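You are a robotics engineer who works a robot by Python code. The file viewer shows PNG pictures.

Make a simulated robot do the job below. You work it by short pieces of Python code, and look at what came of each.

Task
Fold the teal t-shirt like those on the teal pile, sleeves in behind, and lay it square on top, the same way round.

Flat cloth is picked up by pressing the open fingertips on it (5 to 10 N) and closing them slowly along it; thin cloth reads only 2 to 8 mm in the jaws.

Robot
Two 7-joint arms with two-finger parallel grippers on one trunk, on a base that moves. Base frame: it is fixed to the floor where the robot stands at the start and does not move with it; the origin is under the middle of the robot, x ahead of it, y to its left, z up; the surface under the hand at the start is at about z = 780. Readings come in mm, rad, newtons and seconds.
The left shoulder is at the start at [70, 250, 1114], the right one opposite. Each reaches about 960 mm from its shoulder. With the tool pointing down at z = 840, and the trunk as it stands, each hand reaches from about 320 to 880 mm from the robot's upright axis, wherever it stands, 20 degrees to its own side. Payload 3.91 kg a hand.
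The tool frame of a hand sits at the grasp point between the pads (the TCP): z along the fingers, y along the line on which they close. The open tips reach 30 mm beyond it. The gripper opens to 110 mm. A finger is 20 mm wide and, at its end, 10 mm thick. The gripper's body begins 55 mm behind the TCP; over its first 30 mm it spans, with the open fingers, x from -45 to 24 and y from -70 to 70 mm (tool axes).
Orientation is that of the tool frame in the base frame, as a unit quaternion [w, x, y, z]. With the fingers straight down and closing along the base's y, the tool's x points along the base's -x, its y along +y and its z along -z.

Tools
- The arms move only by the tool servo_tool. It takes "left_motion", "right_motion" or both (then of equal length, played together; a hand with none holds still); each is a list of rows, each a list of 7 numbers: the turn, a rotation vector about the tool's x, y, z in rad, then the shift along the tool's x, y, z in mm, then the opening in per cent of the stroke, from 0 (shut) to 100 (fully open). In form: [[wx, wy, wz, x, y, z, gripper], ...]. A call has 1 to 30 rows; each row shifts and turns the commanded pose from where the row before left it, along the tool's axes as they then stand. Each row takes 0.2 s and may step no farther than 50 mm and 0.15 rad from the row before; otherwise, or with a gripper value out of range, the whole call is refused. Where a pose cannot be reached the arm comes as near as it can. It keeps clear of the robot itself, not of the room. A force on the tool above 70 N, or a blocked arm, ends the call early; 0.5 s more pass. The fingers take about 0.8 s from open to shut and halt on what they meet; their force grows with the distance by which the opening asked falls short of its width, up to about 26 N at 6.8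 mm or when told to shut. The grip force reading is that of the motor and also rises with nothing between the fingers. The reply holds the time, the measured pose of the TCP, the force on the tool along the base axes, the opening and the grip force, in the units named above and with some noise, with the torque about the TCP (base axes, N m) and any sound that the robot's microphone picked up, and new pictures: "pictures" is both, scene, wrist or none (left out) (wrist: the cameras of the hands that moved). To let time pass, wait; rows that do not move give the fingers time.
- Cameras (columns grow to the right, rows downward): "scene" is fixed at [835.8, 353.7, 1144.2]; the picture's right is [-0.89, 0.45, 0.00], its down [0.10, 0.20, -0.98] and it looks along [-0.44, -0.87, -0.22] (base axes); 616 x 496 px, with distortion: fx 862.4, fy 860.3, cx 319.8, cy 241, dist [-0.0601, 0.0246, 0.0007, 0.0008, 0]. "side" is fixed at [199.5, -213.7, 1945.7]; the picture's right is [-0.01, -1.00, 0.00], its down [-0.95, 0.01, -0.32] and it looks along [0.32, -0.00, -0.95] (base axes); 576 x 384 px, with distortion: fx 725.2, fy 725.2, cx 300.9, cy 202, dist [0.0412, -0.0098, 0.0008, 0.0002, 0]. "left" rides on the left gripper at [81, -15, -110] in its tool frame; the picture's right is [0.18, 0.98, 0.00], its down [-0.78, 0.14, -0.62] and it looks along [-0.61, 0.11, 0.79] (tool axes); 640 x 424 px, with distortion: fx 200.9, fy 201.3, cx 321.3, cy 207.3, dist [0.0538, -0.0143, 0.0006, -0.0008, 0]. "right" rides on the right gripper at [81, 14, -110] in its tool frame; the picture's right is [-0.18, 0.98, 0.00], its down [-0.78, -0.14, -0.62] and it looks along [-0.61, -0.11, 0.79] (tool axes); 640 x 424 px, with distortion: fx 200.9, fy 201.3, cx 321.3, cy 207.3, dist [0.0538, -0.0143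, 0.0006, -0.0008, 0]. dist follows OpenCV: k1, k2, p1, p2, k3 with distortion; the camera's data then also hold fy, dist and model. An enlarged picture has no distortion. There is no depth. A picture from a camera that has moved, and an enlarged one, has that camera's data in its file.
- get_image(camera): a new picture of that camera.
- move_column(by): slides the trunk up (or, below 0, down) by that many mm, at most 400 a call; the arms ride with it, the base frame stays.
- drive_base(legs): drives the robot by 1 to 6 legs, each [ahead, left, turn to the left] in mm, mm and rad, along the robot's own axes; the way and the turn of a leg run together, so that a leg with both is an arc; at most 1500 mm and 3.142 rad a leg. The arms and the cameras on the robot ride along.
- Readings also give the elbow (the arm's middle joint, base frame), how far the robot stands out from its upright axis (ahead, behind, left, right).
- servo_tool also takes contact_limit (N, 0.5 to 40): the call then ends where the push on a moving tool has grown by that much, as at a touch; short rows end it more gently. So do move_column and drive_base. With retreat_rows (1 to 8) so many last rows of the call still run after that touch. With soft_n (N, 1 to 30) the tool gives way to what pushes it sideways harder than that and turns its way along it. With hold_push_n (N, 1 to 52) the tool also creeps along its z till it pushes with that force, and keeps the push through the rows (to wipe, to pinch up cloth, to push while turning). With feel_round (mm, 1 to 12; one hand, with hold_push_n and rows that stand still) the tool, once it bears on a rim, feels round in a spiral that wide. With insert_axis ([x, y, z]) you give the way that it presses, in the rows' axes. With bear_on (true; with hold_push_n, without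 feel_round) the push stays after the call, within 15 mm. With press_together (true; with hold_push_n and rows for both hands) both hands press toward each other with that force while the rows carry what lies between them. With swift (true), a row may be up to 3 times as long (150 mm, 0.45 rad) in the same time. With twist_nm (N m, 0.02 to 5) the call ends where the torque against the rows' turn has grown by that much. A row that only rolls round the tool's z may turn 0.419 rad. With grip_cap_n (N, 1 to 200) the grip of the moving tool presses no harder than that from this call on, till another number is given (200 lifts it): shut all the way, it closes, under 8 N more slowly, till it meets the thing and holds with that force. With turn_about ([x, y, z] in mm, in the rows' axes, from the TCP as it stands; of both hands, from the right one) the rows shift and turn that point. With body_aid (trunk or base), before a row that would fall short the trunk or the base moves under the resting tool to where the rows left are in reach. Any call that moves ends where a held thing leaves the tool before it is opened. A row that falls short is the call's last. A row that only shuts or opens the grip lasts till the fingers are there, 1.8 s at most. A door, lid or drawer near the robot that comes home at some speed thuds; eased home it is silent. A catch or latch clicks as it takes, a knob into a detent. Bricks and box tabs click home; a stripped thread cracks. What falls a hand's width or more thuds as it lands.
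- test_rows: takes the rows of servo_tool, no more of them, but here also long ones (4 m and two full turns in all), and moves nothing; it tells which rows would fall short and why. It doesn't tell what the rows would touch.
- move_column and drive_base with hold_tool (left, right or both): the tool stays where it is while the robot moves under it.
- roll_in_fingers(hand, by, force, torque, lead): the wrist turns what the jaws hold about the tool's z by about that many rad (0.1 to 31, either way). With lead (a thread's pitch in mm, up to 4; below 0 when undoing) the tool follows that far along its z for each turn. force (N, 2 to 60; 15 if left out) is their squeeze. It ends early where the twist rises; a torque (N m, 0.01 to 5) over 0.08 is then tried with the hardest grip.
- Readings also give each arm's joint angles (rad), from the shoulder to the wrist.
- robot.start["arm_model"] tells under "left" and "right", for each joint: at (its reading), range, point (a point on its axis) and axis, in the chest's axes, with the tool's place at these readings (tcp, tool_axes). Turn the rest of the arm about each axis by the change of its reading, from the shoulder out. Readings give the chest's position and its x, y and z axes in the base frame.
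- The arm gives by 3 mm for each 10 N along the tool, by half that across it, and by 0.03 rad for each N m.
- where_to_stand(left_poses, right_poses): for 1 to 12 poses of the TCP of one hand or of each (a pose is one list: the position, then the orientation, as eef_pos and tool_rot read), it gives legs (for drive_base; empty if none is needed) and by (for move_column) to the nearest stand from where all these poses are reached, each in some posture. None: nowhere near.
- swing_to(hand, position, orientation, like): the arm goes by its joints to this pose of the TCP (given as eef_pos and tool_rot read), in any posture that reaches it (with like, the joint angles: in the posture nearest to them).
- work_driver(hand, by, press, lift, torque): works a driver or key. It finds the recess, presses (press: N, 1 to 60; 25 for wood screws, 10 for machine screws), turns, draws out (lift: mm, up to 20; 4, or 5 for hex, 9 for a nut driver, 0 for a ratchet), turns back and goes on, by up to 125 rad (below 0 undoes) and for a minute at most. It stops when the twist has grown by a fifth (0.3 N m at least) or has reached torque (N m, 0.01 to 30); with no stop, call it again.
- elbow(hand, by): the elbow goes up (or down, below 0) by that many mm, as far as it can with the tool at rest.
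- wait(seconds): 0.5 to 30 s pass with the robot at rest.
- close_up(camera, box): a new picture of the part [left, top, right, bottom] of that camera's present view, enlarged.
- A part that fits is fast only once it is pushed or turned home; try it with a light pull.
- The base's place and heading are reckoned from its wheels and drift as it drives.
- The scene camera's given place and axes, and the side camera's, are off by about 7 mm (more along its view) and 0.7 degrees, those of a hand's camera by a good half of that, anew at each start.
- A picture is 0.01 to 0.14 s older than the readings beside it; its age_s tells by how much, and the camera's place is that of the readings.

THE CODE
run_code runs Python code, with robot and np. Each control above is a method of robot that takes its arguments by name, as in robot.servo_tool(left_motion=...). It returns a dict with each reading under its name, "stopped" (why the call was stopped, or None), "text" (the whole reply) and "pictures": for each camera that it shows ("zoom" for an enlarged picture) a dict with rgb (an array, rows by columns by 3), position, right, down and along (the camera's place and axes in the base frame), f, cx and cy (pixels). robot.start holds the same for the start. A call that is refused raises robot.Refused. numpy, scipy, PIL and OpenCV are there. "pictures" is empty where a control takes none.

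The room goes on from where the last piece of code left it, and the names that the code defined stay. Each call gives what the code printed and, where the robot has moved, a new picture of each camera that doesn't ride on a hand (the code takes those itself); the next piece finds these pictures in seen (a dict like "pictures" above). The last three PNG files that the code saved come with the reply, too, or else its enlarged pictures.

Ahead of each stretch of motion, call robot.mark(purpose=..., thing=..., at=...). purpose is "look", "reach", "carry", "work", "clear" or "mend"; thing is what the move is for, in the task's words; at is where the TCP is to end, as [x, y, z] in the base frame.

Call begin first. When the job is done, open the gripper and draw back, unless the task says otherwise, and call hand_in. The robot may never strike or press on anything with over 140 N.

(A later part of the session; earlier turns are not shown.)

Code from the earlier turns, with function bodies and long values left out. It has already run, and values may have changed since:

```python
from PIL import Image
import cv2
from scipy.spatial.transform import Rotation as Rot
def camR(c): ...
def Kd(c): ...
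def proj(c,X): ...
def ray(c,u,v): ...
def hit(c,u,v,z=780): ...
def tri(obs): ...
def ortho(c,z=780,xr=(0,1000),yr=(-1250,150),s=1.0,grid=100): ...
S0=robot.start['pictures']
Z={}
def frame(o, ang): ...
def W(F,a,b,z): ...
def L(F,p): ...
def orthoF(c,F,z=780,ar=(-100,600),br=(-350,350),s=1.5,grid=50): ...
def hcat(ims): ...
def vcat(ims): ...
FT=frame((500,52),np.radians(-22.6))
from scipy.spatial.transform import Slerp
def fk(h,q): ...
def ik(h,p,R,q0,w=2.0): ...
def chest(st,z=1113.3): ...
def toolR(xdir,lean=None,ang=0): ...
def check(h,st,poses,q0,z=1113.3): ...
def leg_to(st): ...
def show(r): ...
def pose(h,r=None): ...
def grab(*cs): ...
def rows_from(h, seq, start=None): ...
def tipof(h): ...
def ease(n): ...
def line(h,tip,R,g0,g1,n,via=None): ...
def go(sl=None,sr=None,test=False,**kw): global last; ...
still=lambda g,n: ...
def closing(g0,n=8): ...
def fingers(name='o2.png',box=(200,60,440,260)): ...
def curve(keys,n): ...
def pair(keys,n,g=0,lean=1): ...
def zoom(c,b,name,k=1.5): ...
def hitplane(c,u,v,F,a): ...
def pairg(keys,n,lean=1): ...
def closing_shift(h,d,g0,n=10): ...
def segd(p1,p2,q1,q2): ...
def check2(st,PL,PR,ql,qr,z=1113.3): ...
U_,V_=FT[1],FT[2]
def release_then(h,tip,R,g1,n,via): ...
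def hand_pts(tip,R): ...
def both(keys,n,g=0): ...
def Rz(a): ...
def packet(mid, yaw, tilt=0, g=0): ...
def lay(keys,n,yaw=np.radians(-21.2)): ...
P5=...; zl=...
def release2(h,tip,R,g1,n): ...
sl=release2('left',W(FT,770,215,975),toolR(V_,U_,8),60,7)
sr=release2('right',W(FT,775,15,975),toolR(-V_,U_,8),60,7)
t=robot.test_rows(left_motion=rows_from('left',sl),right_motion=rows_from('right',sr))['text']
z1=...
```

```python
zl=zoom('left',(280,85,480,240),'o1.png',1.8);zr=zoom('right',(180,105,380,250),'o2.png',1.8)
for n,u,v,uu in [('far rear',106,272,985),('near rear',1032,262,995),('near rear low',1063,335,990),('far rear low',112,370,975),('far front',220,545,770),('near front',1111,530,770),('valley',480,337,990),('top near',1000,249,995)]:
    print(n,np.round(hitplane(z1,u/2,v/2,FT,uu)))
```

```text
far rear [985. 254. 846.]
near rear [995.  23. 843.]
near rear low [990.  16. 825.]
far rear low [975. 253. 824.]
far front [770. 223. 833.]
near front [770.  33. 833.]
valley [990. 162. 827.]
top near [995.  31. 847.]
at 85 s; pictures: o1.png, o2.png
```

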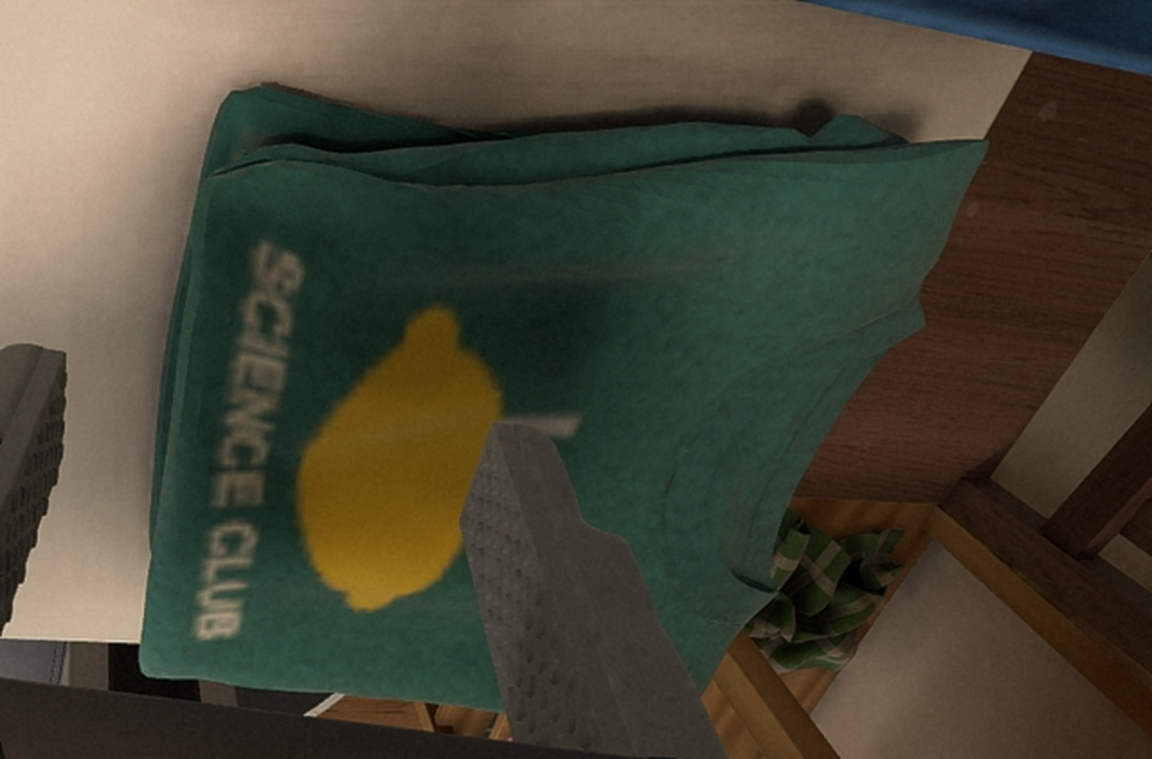

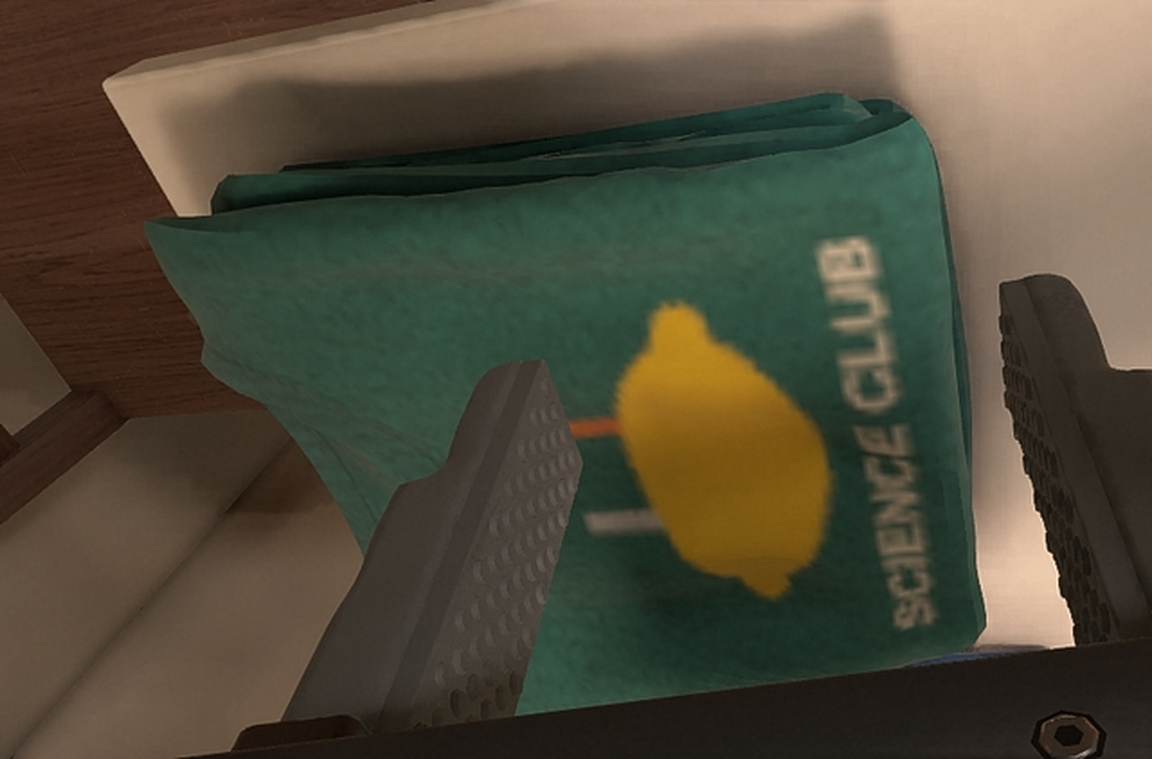

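```python
G3=36
RLp,RRp=toolR(V_,V_,6),toolR(-V_,-V_,6)   # tips lean outward a little
sl=line('left',W(FT,955,266,872),RLp,60,G3,8,via=W(FT,930,255,960))
sr=line('right',W(FT,955,0,872),RRp,60,G3,8,via=W(FT,930,0,960))
t=robot.test_rows(left_motion=rows_from('left',sl),right_motion=rows_from('right',sr))['text'];print(t)
print('bin rim',hitplane(S0['scene'],200,266,FT,750))
if t.startswith('every'):
    robot.mark(purpose='reach',thing='folded teal t-shirt, its two side edges at the collar end',at=[float(x) for x in W(FT,955,264,845)])
    go(sl,sr)
    P7=grab('left','right')
    hcat([orthoF(P7['left'],FT,832,(800,1060),(130,330),3),orthoF(P7['right'],FT,832,(800,1060),(-50,150),3)]).save('o1.png')
    hcat([Image.fromarray(P7[h]['rgb']) for h in ['left','right']]).save('o2.png')
    z1=zoom('scene',(180,190,410,325),'o3.png',2)
```

```text
every row is in reach
bin rim [750.         274.13521053 847.44438315]
stopped None
clock 88.1
robot x, y, heading [-164.2, -590.5, -0.469]
chest position [-159.7, -588.7, 1113.1]
left tip [ 378.8 -930.3  871.8] FS [817.6 -56.8 871.8] z-ax [ 0.098 -0.04  -0.994] F [0.1, 0.1, 0.1] w 41.1 g 0.1 q [ 1.69  0.1  -1.79  1.35 -1.52  1.37  1.31]
right tip [ 133.  -828.3  871.7] FS [ 788.2 -321.4  871.7] z-ax [-0.101  0.044 -0.994] F [0.0, -0.2, 0.1] w 38.9 g 0.0 q [ 1.71  0.56 -1.78  2.26 -1.46  1.39 -1.55]
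at 88 s; pictures: scene, side, o1.png, o2.png, o3.png
```

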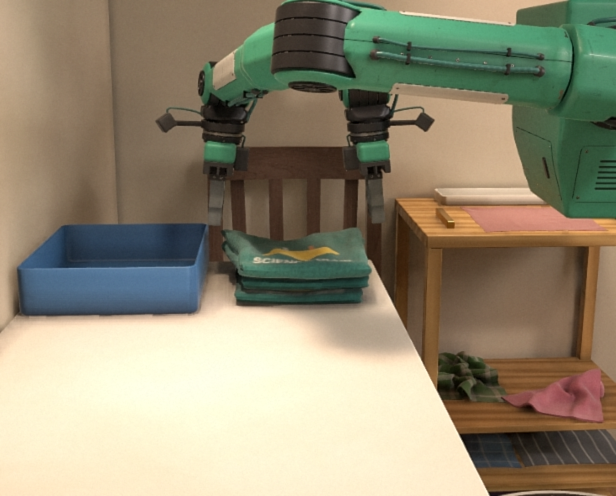

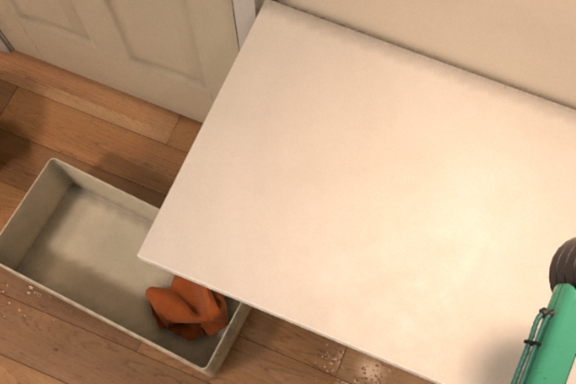

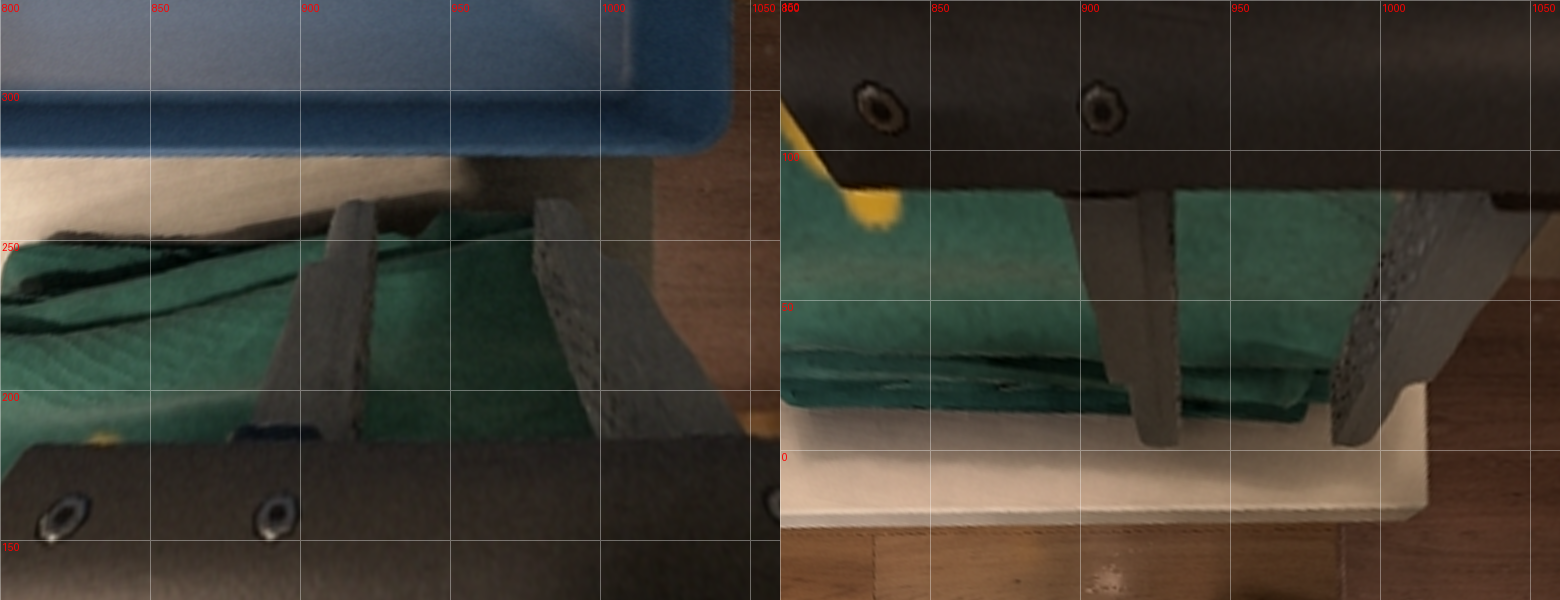

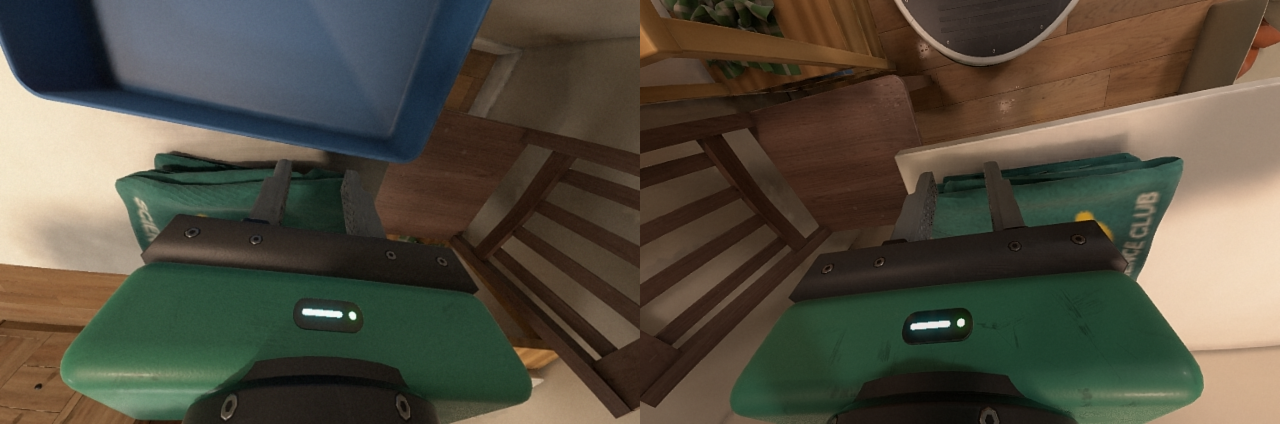

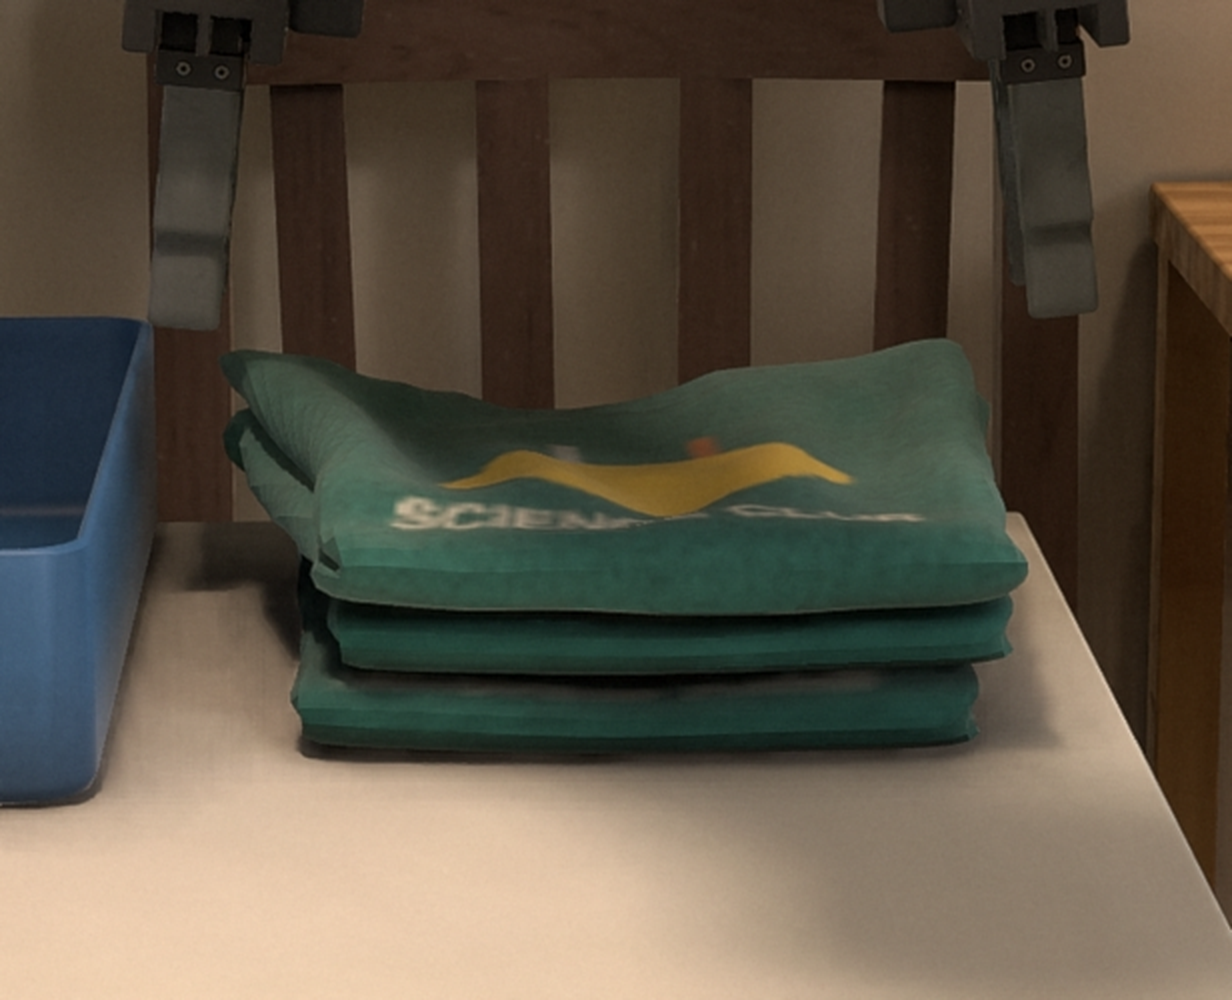

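```python
for n,u,v,uu in [('Lfinger out',150,325,930),('Lfinger in',220,329,930),('Rfinger in',1027,316,930),('Rfinger out',1098,312,930),('bin rim rear',152,325,1010),('bin rim front',88,545,760),('shirt far',219,360,985),('shirt far low',222,440,960),('shirt near low',990,412,985)]:
    print(n,np.round(hitplane(z1,u/2,v/2,FT,uu),1))
print(L(FT,tipof('left')[0]),L(FT,tipof('right')[0]))
for n,u,v,uu in [('pile top far rear',122,315,985),('pile top near rear',975,283,995),('pile low far rear',113,405,985)]:
    print(n,np.round(hitplane(Z['pile'],u/2,v/2,FT,uu),1))
```

```text
Lfinger out [930.  272.2 868.1]
Lfinger in [930.  251.7 866.6]
Rfinger in [930.   12.4 866.9]
Rfinger out [930.   -9.  867.8]
bin rim rear [1010.   276.2  851.6]
bin rim front [760.  279.9 845.2]
shirt far [985.  254.7 845.5]
shirt far low [960.  253.3 826. ]
shirt near low [985.   16.1 825.1]
[953.43081211 265.63492579 871.76829705] [ 9.53719814e+02 -5.68489814e-01  8.71683759e+02]
pile top far rear [985.  229.8 813. ]
pile top near rear [995.   38.7 814.7]
pile low far rear [985.  232.3 792.5]
at 88 s; pictures: none, as the robot has not moved
```

```python
def pat(keys):
    return [(W(FT,954,vl,z),RLp,G3) for vl,vr,z in keys],[(W(FT,954,vr,z),RRp,G3) for vl,vr,z in keys]
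robot.mark(purpose='work',thing='folded teal t-shirt, pat its edges square with the pile',at=[float(x) for x in W(FT,954,240,850)])
sl,sr=pat([(267.5,-1,856),(269,-1,838),(269,0,824),(266,3,820),(259,10,820),(251,18,820),(243,26,820)])
go(sl,sr,contact_limit=5)
z1=zoom('scene',(180,190,410,325),'o3.png',2)
P7=grab('left','right')
hcat([Image.fromarray(P7[h]['rgb']) for h in ['left','right']]).save('o2.png')
```

```text
stopped stopped in row 7 (right hand): the force on the tool changed by as much as was asked; the commanded pose now lies on the row's line, as far along as the tool got
clock 91.8
robot x, y, heading [-164.2, -590.5, -0.469]
chest position [-159.6, -588.8, 1113.6]
left tip [ 362.4 -923.8  819.4] FS [816.  -74.4 819.4] z-ax [ 0.098 -0.038 -0.994] F [0.8, -0.4, 0.4] w 40.0 g 0.0 q [ 1.62  0.1  -1.84  1.39 -1.58  1.3   1.38]
right tip [ 152.2 -837.2  819.8] FS [ 791.4 -300.4  819.8] z-ax [-0.093  0.043 -0.995] F [-0.1, 0.0, 0.1] w 38.9 g 0.0 q [ 1.63  0.54 -1.85  2.19 -1.58  1.34 -1.58]
at 92 s; pictures: scene, side, o3.png, o2.png
```

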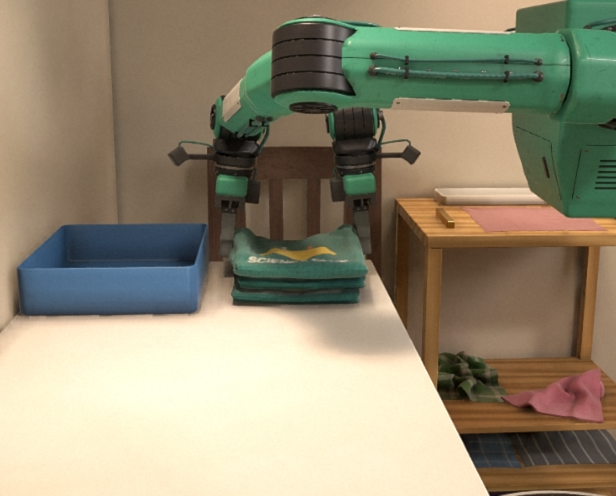

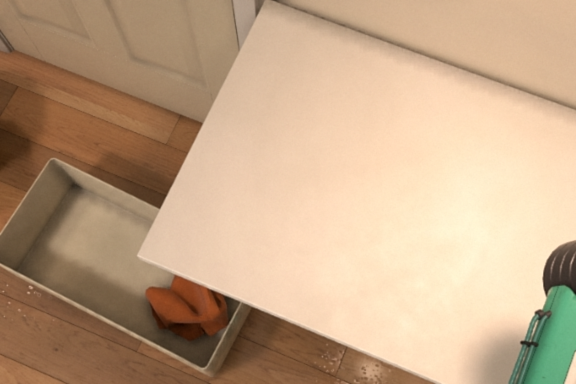

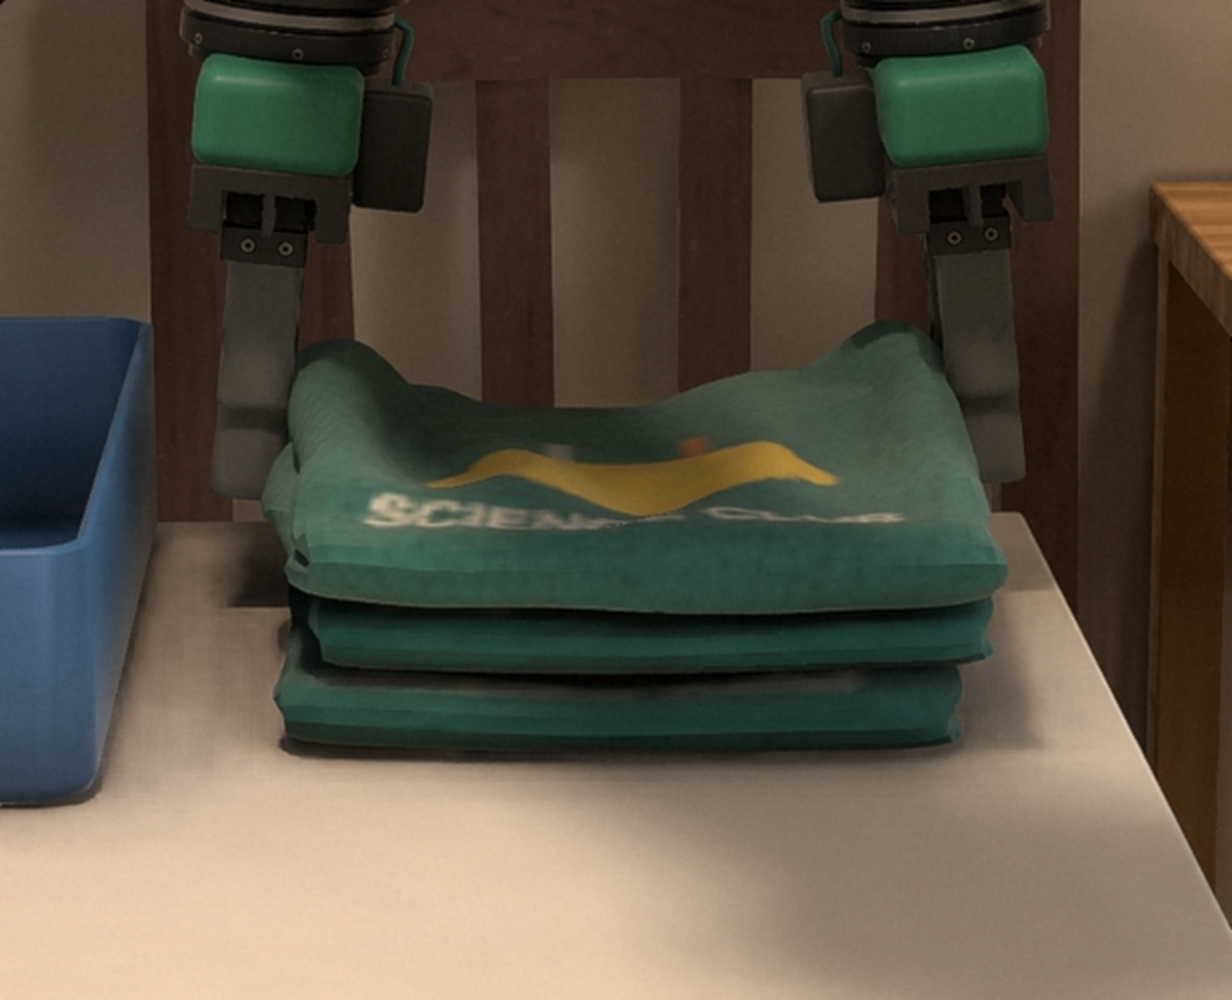

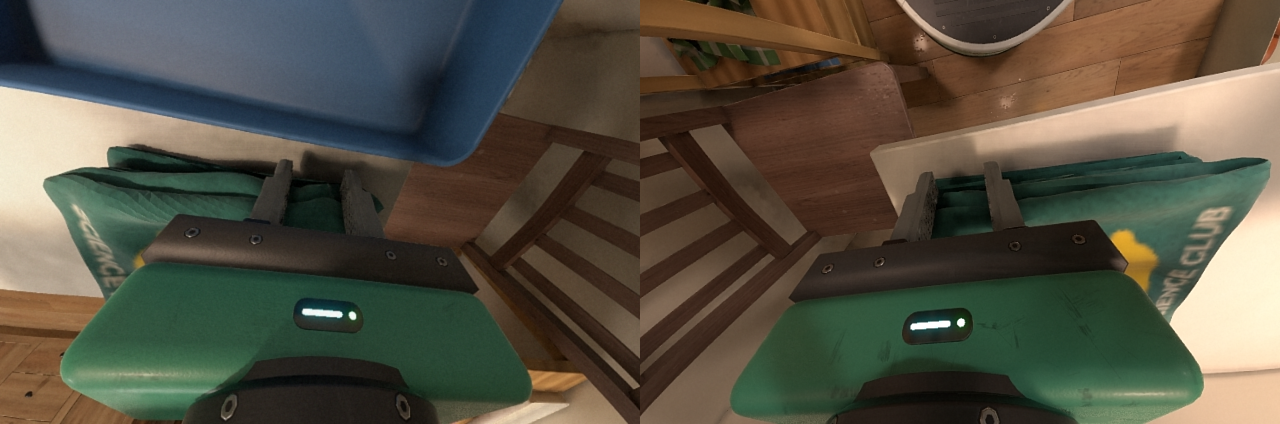

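```python
print(L(FT,tipof('left')[0]),L(FT,tipof('right')[0]))
robot.mark(purpose='clear',thing='folded teal t-shirt',at=[float(x) for x in W(FT,954,262,853)])
sl,sr=pat([(251,18,821),(257,12,822),(264,5,824)])
go(sl,sr)
z2=zoom('scene',(180,190,410,325),'o3.png',2)
P7=grab('left','right')
hcat([orthoF(P7['left'],FT,832,(800,1060),(130,330),3),orthoF(P7['right'],FT,832,(800,1060),(-50,150),3)]).save('o1.png')
```

```text
[953.80124764 247.93134279 819.36722525] [954.57237722  20.63007377 819.75853125]
stopped None
clock 92.9
robot x, y, heading [-164.2, -590.5, -0.469]
chest position [-159.7, -588.8, 1113.7]
left tip [ 376.5 -930.5  824.4] FS [818.4 -59.  824.4] z-ax [ 0.097 -0.036 -0.995] F [-0.2, 0.0, -0.1] w 40.0 g 0.0 q [ 1.62  0.09 -1.83  1.34 -1.57  1.31  1.33]
right tip [ 137.9 -830.5  824.4] FS [ 789.  -316.   824.4] z-ax [-0.093  0.043 -0.995] F [0.2, -0.2, 0.0] w 38.9 g 0.2 q [ 1.63  0.54 -1.85  2.23 -1.58  1.34 -1.55]
at 93 s; pictures: scene, side, o3.png, o1.png
```

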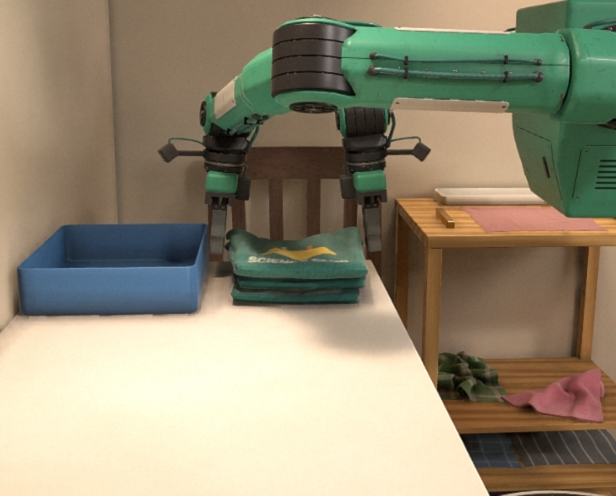

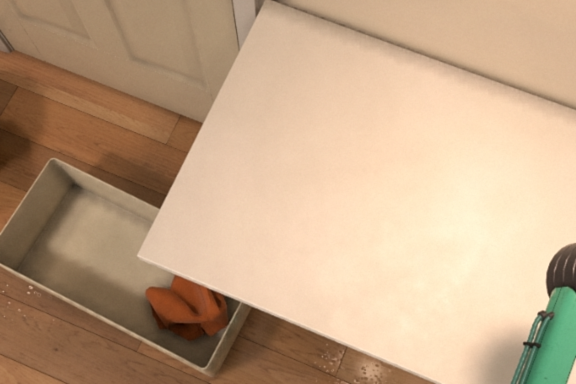

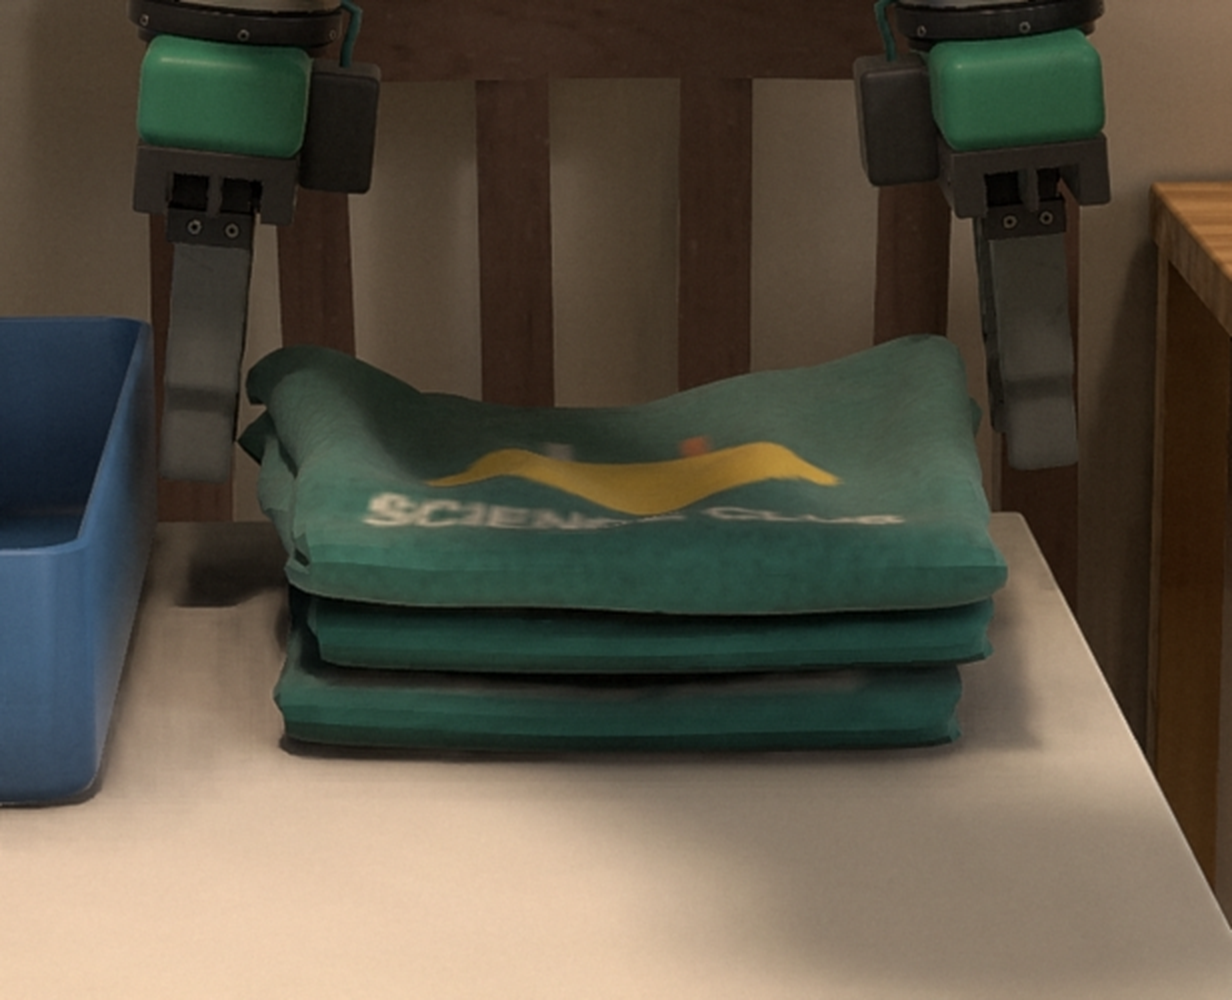

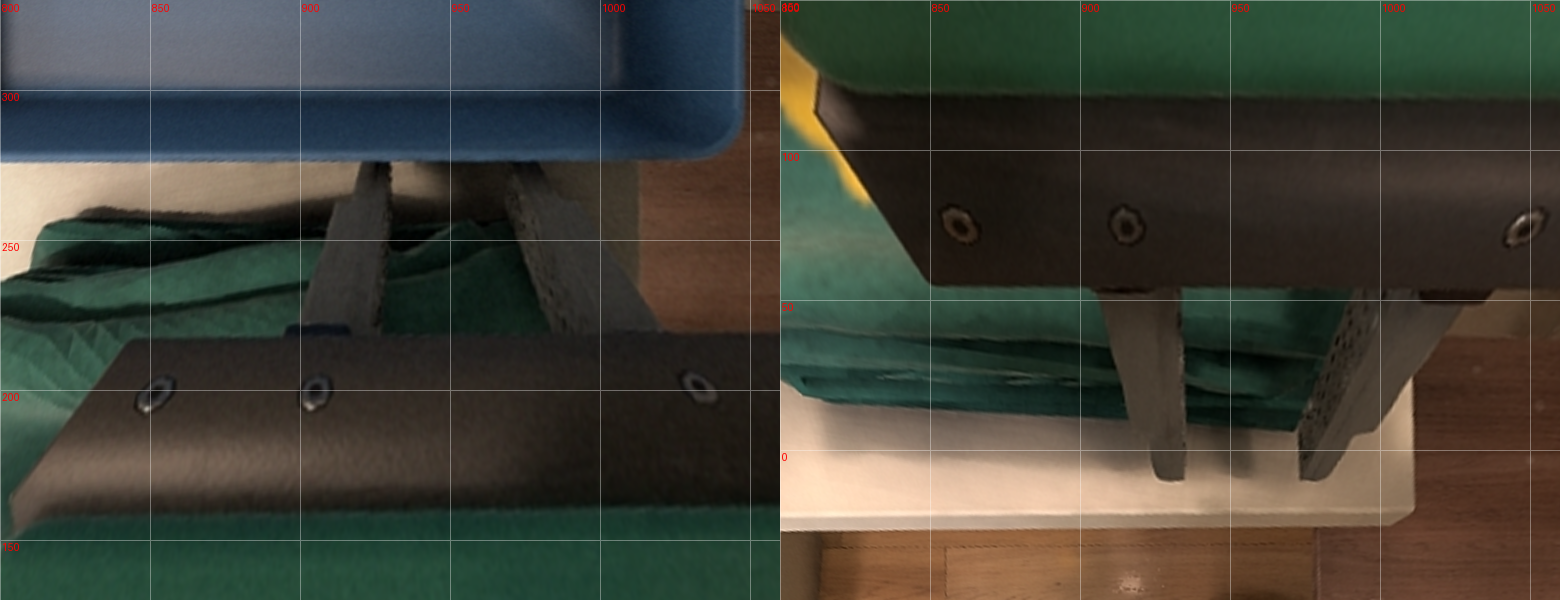

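```python
robot.mark(purpose='work',thing='folded teal t-shirt, pat its edges square with the pile',at=[float(x) for x in W(FT,954,232,857)])
sl,sr=pat([(257,12,826),(249,20,827),(241,28,827),(234,35,827)])
t=robot.test_rows(left_motion=rows_from('left',sl),right_motion=rows_from('right',sr))['text'];print(t)
if t.startswith('every'):
    go(sl,sr,contact_limit=3)
    print(L(FT,tipof('left')[0]),L(FT,tipof('right')[0]))
    z2=zoom('scene',(180,190,410,325),'o3.png',2)
    P7=grab('left','right')
    hcat([Image.fromarray(P7[h]['rgb']) for h in ['left','right']]).save('o2.png')
```

```text
every row is in reach
stopped None
clock 94.7
robot x, y, heading [-164.2, -590.5, -0.469]
chest position [-159.7, -588.7, 1113.7]
left tip [ 350.2 -918.7  827.6] FS [814.5 -87.6 827.6] z-ax [ 0.093 -0.043 -0.995] F [0.7, -0.3, 0.7] w 40.0 g 0.0 q [ 1.64  0.12 -1.83  1.44 -1.58  1.31  1.41]
right tip [ 165.8 -842.2  827.5] FS [ 792.4 -285.9  827.5] z-ax [-0.098  0.038 -0.994] F [-0.3, 0.0, 0.2] w 38.9 g 0.1 q [ 1.64  0.54 -1.83  2.15 -1.55  1.36 -1.63]
[953.71966423 234.73429265 827.55878132] [953.91239159  35.13033015 827.46722525]
at 95 s; pictures: scene, side, o3.png, o2.png
```

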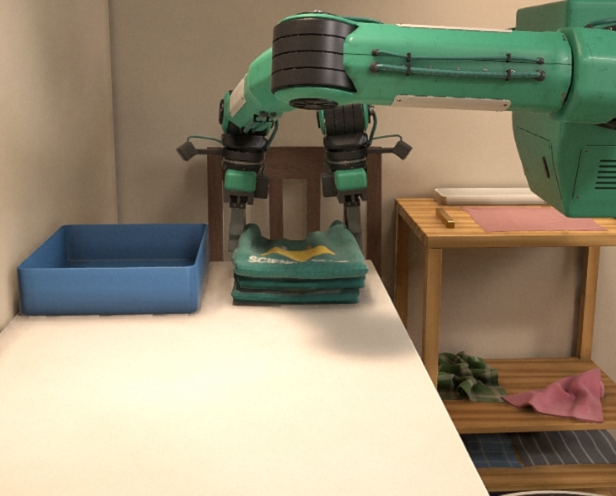

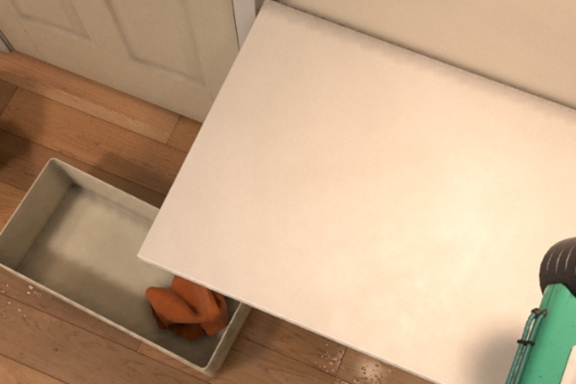

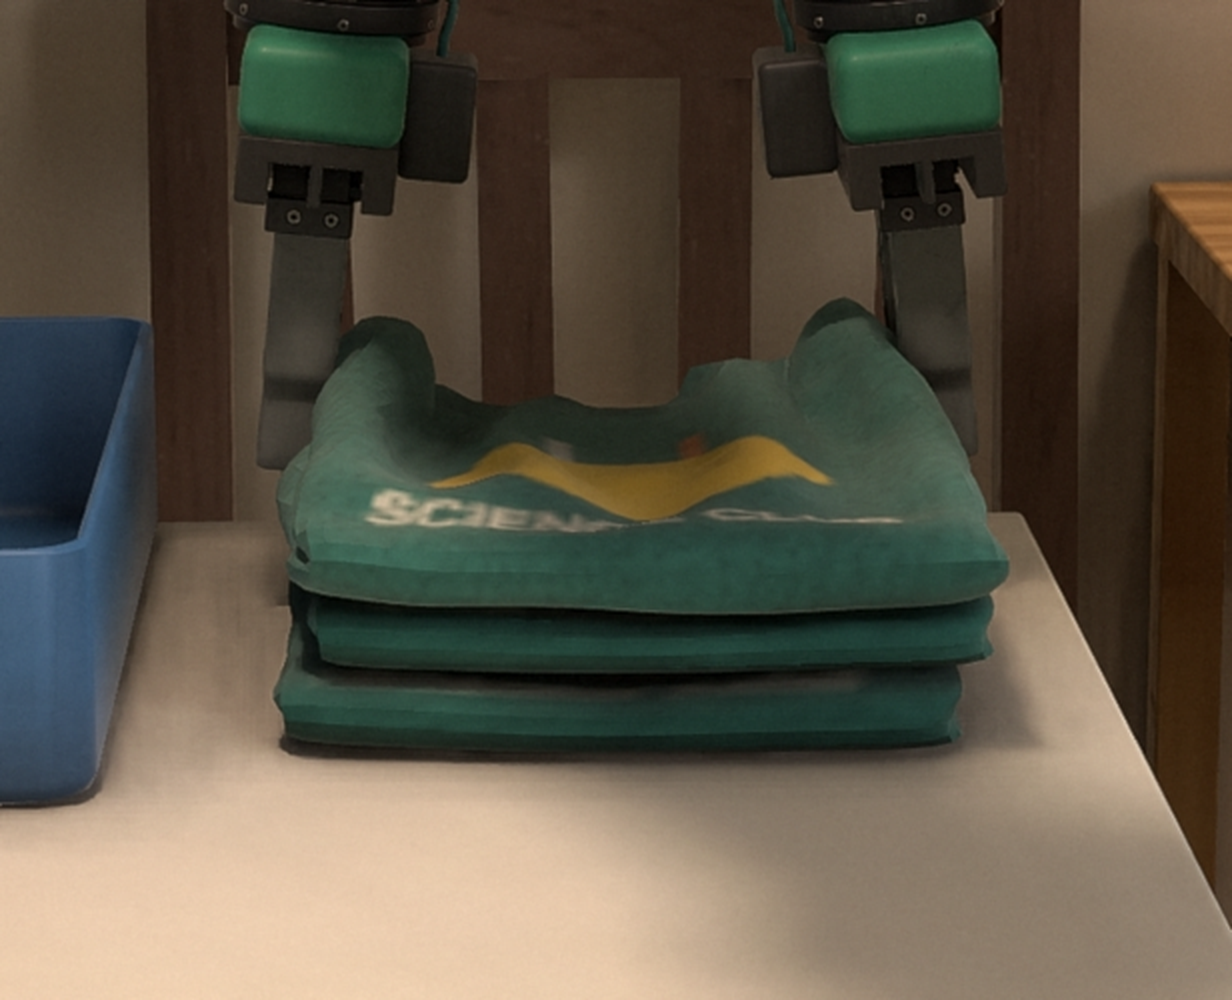

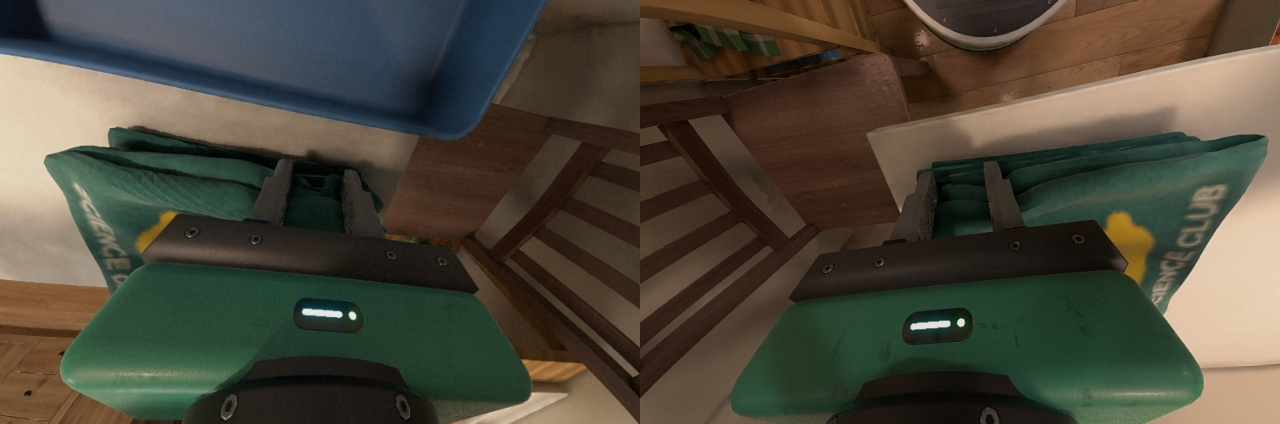

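```python
robot.mark(purpose='clear',thing='folded teal t-shirt',at=[float(x) for x in W(FT,900,255,1030)])
sl,sr=pat([(240,29,827),(248,21,828),(256,12,831),(262,4,842),(264,0,868),(264,-2,905)])
RLf,RRf=toolR(V_),toolR(-V_)
for s in (0.3,0.6,0.85,1.0):
    sl.append((W(FT,954-54*s,264-9*s,905+95*s),toolR(V_,V_,6*(1-s)),G3+(100-G3)*s))
    sr.append((W(FT,954-54*s,-2-8*s,905+95*s),toolR(-V_,-V_,6*(1-s)),G3+(100-G3)*s))
t=robot.test_rows(left_motion=rows_from('left',sl),right_motion=rows_from('right',sr))['text'];print(t)
if t.startswith('every'):
    go(sl,sr)
    P8=grab('left','right')
    hcat([orthoF(P8[h],FT,834,(720,1080),(-20,300),2.2) for h in ['left','right']]).save('o1.png')
    hcat([Image.fromarray(P8[h]['rgb']) for h in ['left','right']]).save('o2.png')
    z2=zoom('scene',(180,190,410,325),'o3.png',2)
```

```text
every row is in reach
stopped None
clock 97.5
robot x, y, heading [-164.2, -590.5, -0.469]
chest position [-159.5, -588.6, 1113.1]
left tip [ 389.7 -876.7 1000. ] FS [ 763.1  -61.3 1000. ] z-ax [ 0. -0. -1.] F [0.0, -0.2, 0.1] w 109.5 g 0.0 q [ 1.83  0.23 -1.66  1.39 -1.32  1.58  1.23]
right tip [ 145.  -774.4  999.7] FS [ 733.1 -324.9  999.7] z-ax [-0.003 -0.005 -1.   ] F [-0.1, -0.1, 0.3] w 109.5 g 0.0 q [ 1.93  0.41 -1.57  2.22 -1.22  1.49 -1.42]
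at 98 s; pictures: scene, side, o1.png, o2.png, o3.png
```

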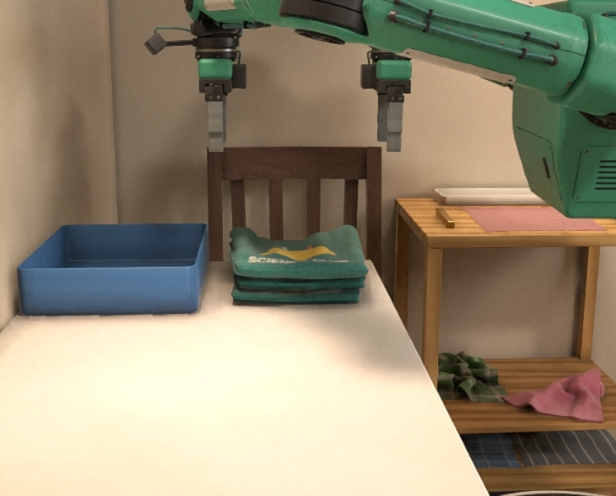

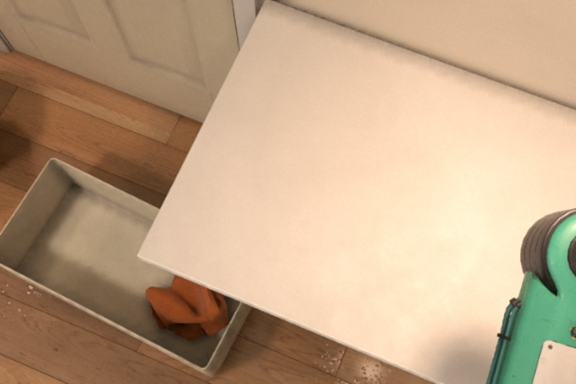

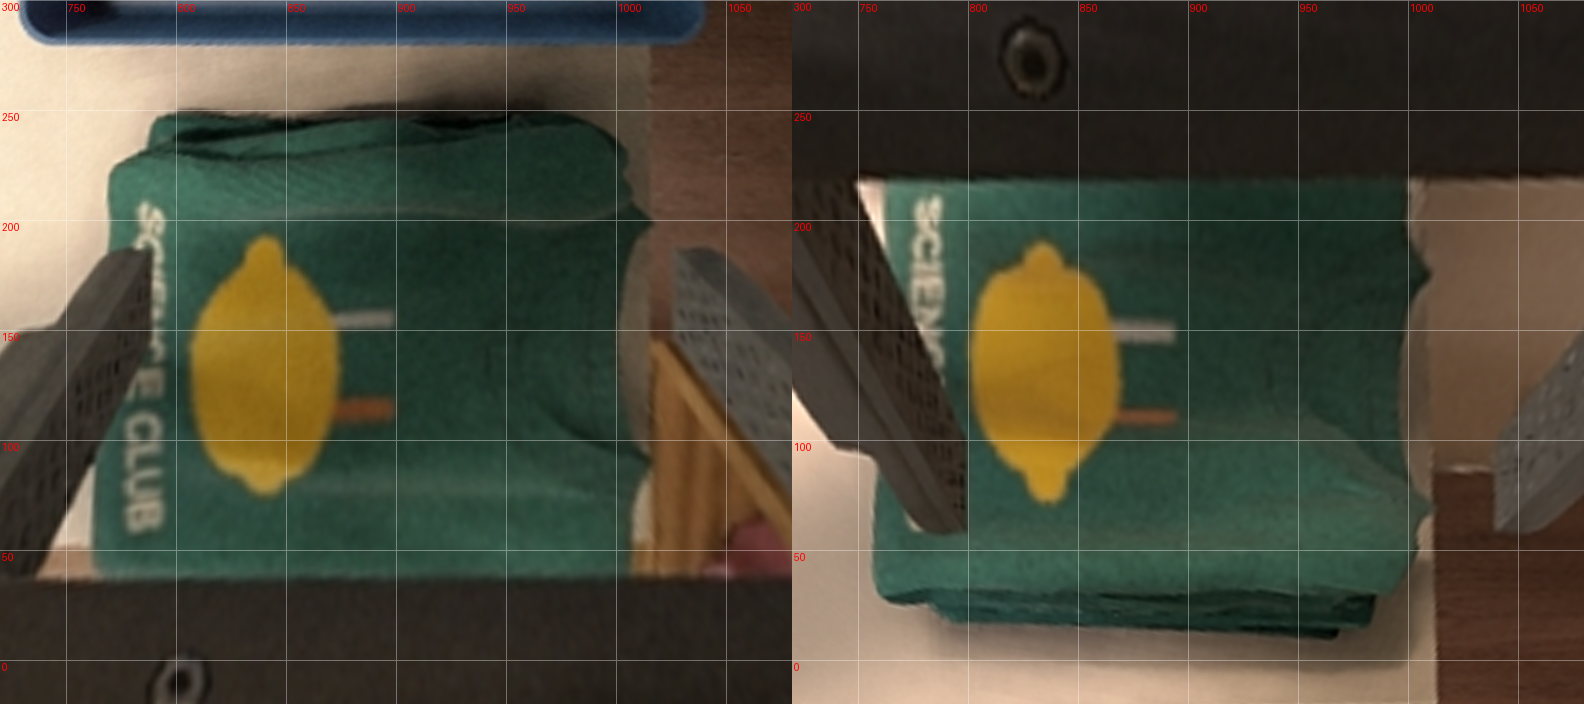

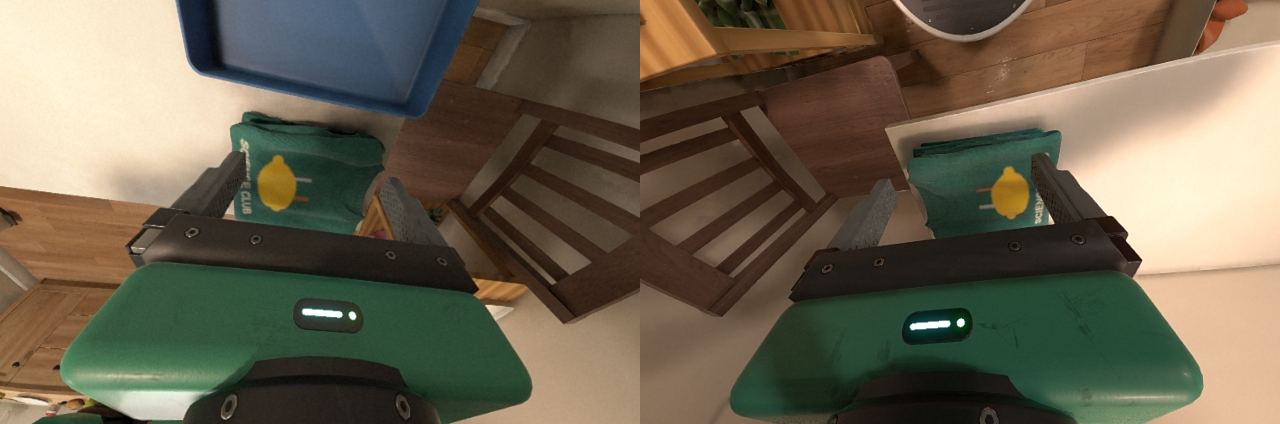

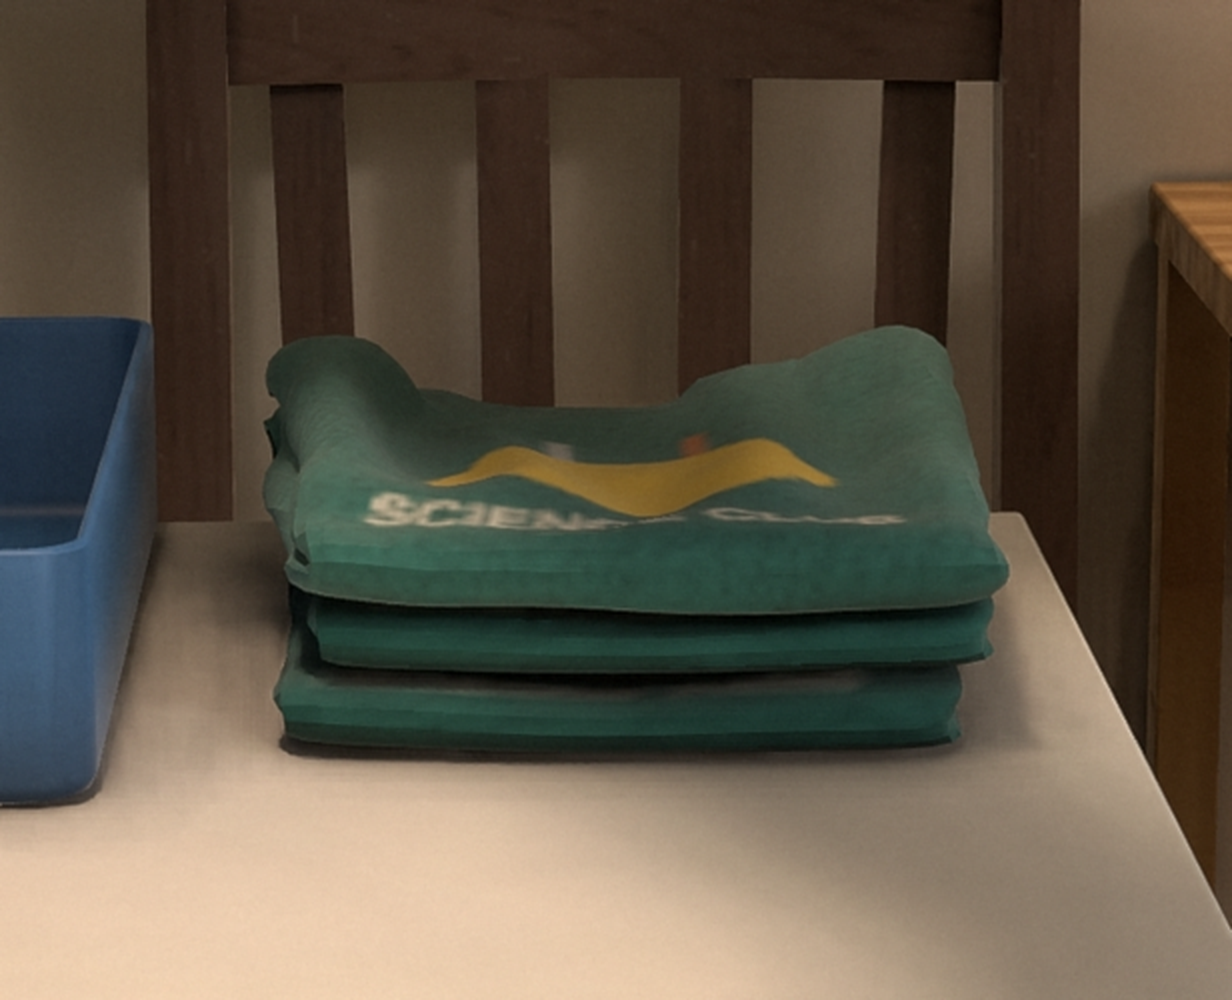

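```python
last=robot.wait(seconds=3)
z3=zoom('scene',(180,190,410,325),'o3.png',1.5)
print(np.abs(cv2.GaussianBlur(z3['rgb'],(7,7),0).astype(float)-cv2.GaussianBlur(z2['rgb'],(7,7),0)).mean())
for n,u,v,uu in [('far rear',266,380,985),('near rear',953,375,995),('far front',286,572,770),('near front',1008,575,770),('top far',335,336,985),('top near',890,326,995),('pile far front',308,620,780),('pile near front',992,610,780)]:
    print(n,np.round(hitplane(z2,u/2,v/2,FT,uu)))
```

```text
0.5019902597402598
far rear [985. 240. 839.]
near rear [995.  27. 835.]
far front [770. 229. 834.]
near front [770.  38. 830.]
top far [985. 219. 852.]
top near [995.  47. 851.]
pile far front [780. 224. 818.]
pile near front [780.  41. 818.]
at 101 s; pictures: scene, side, o3.png
```

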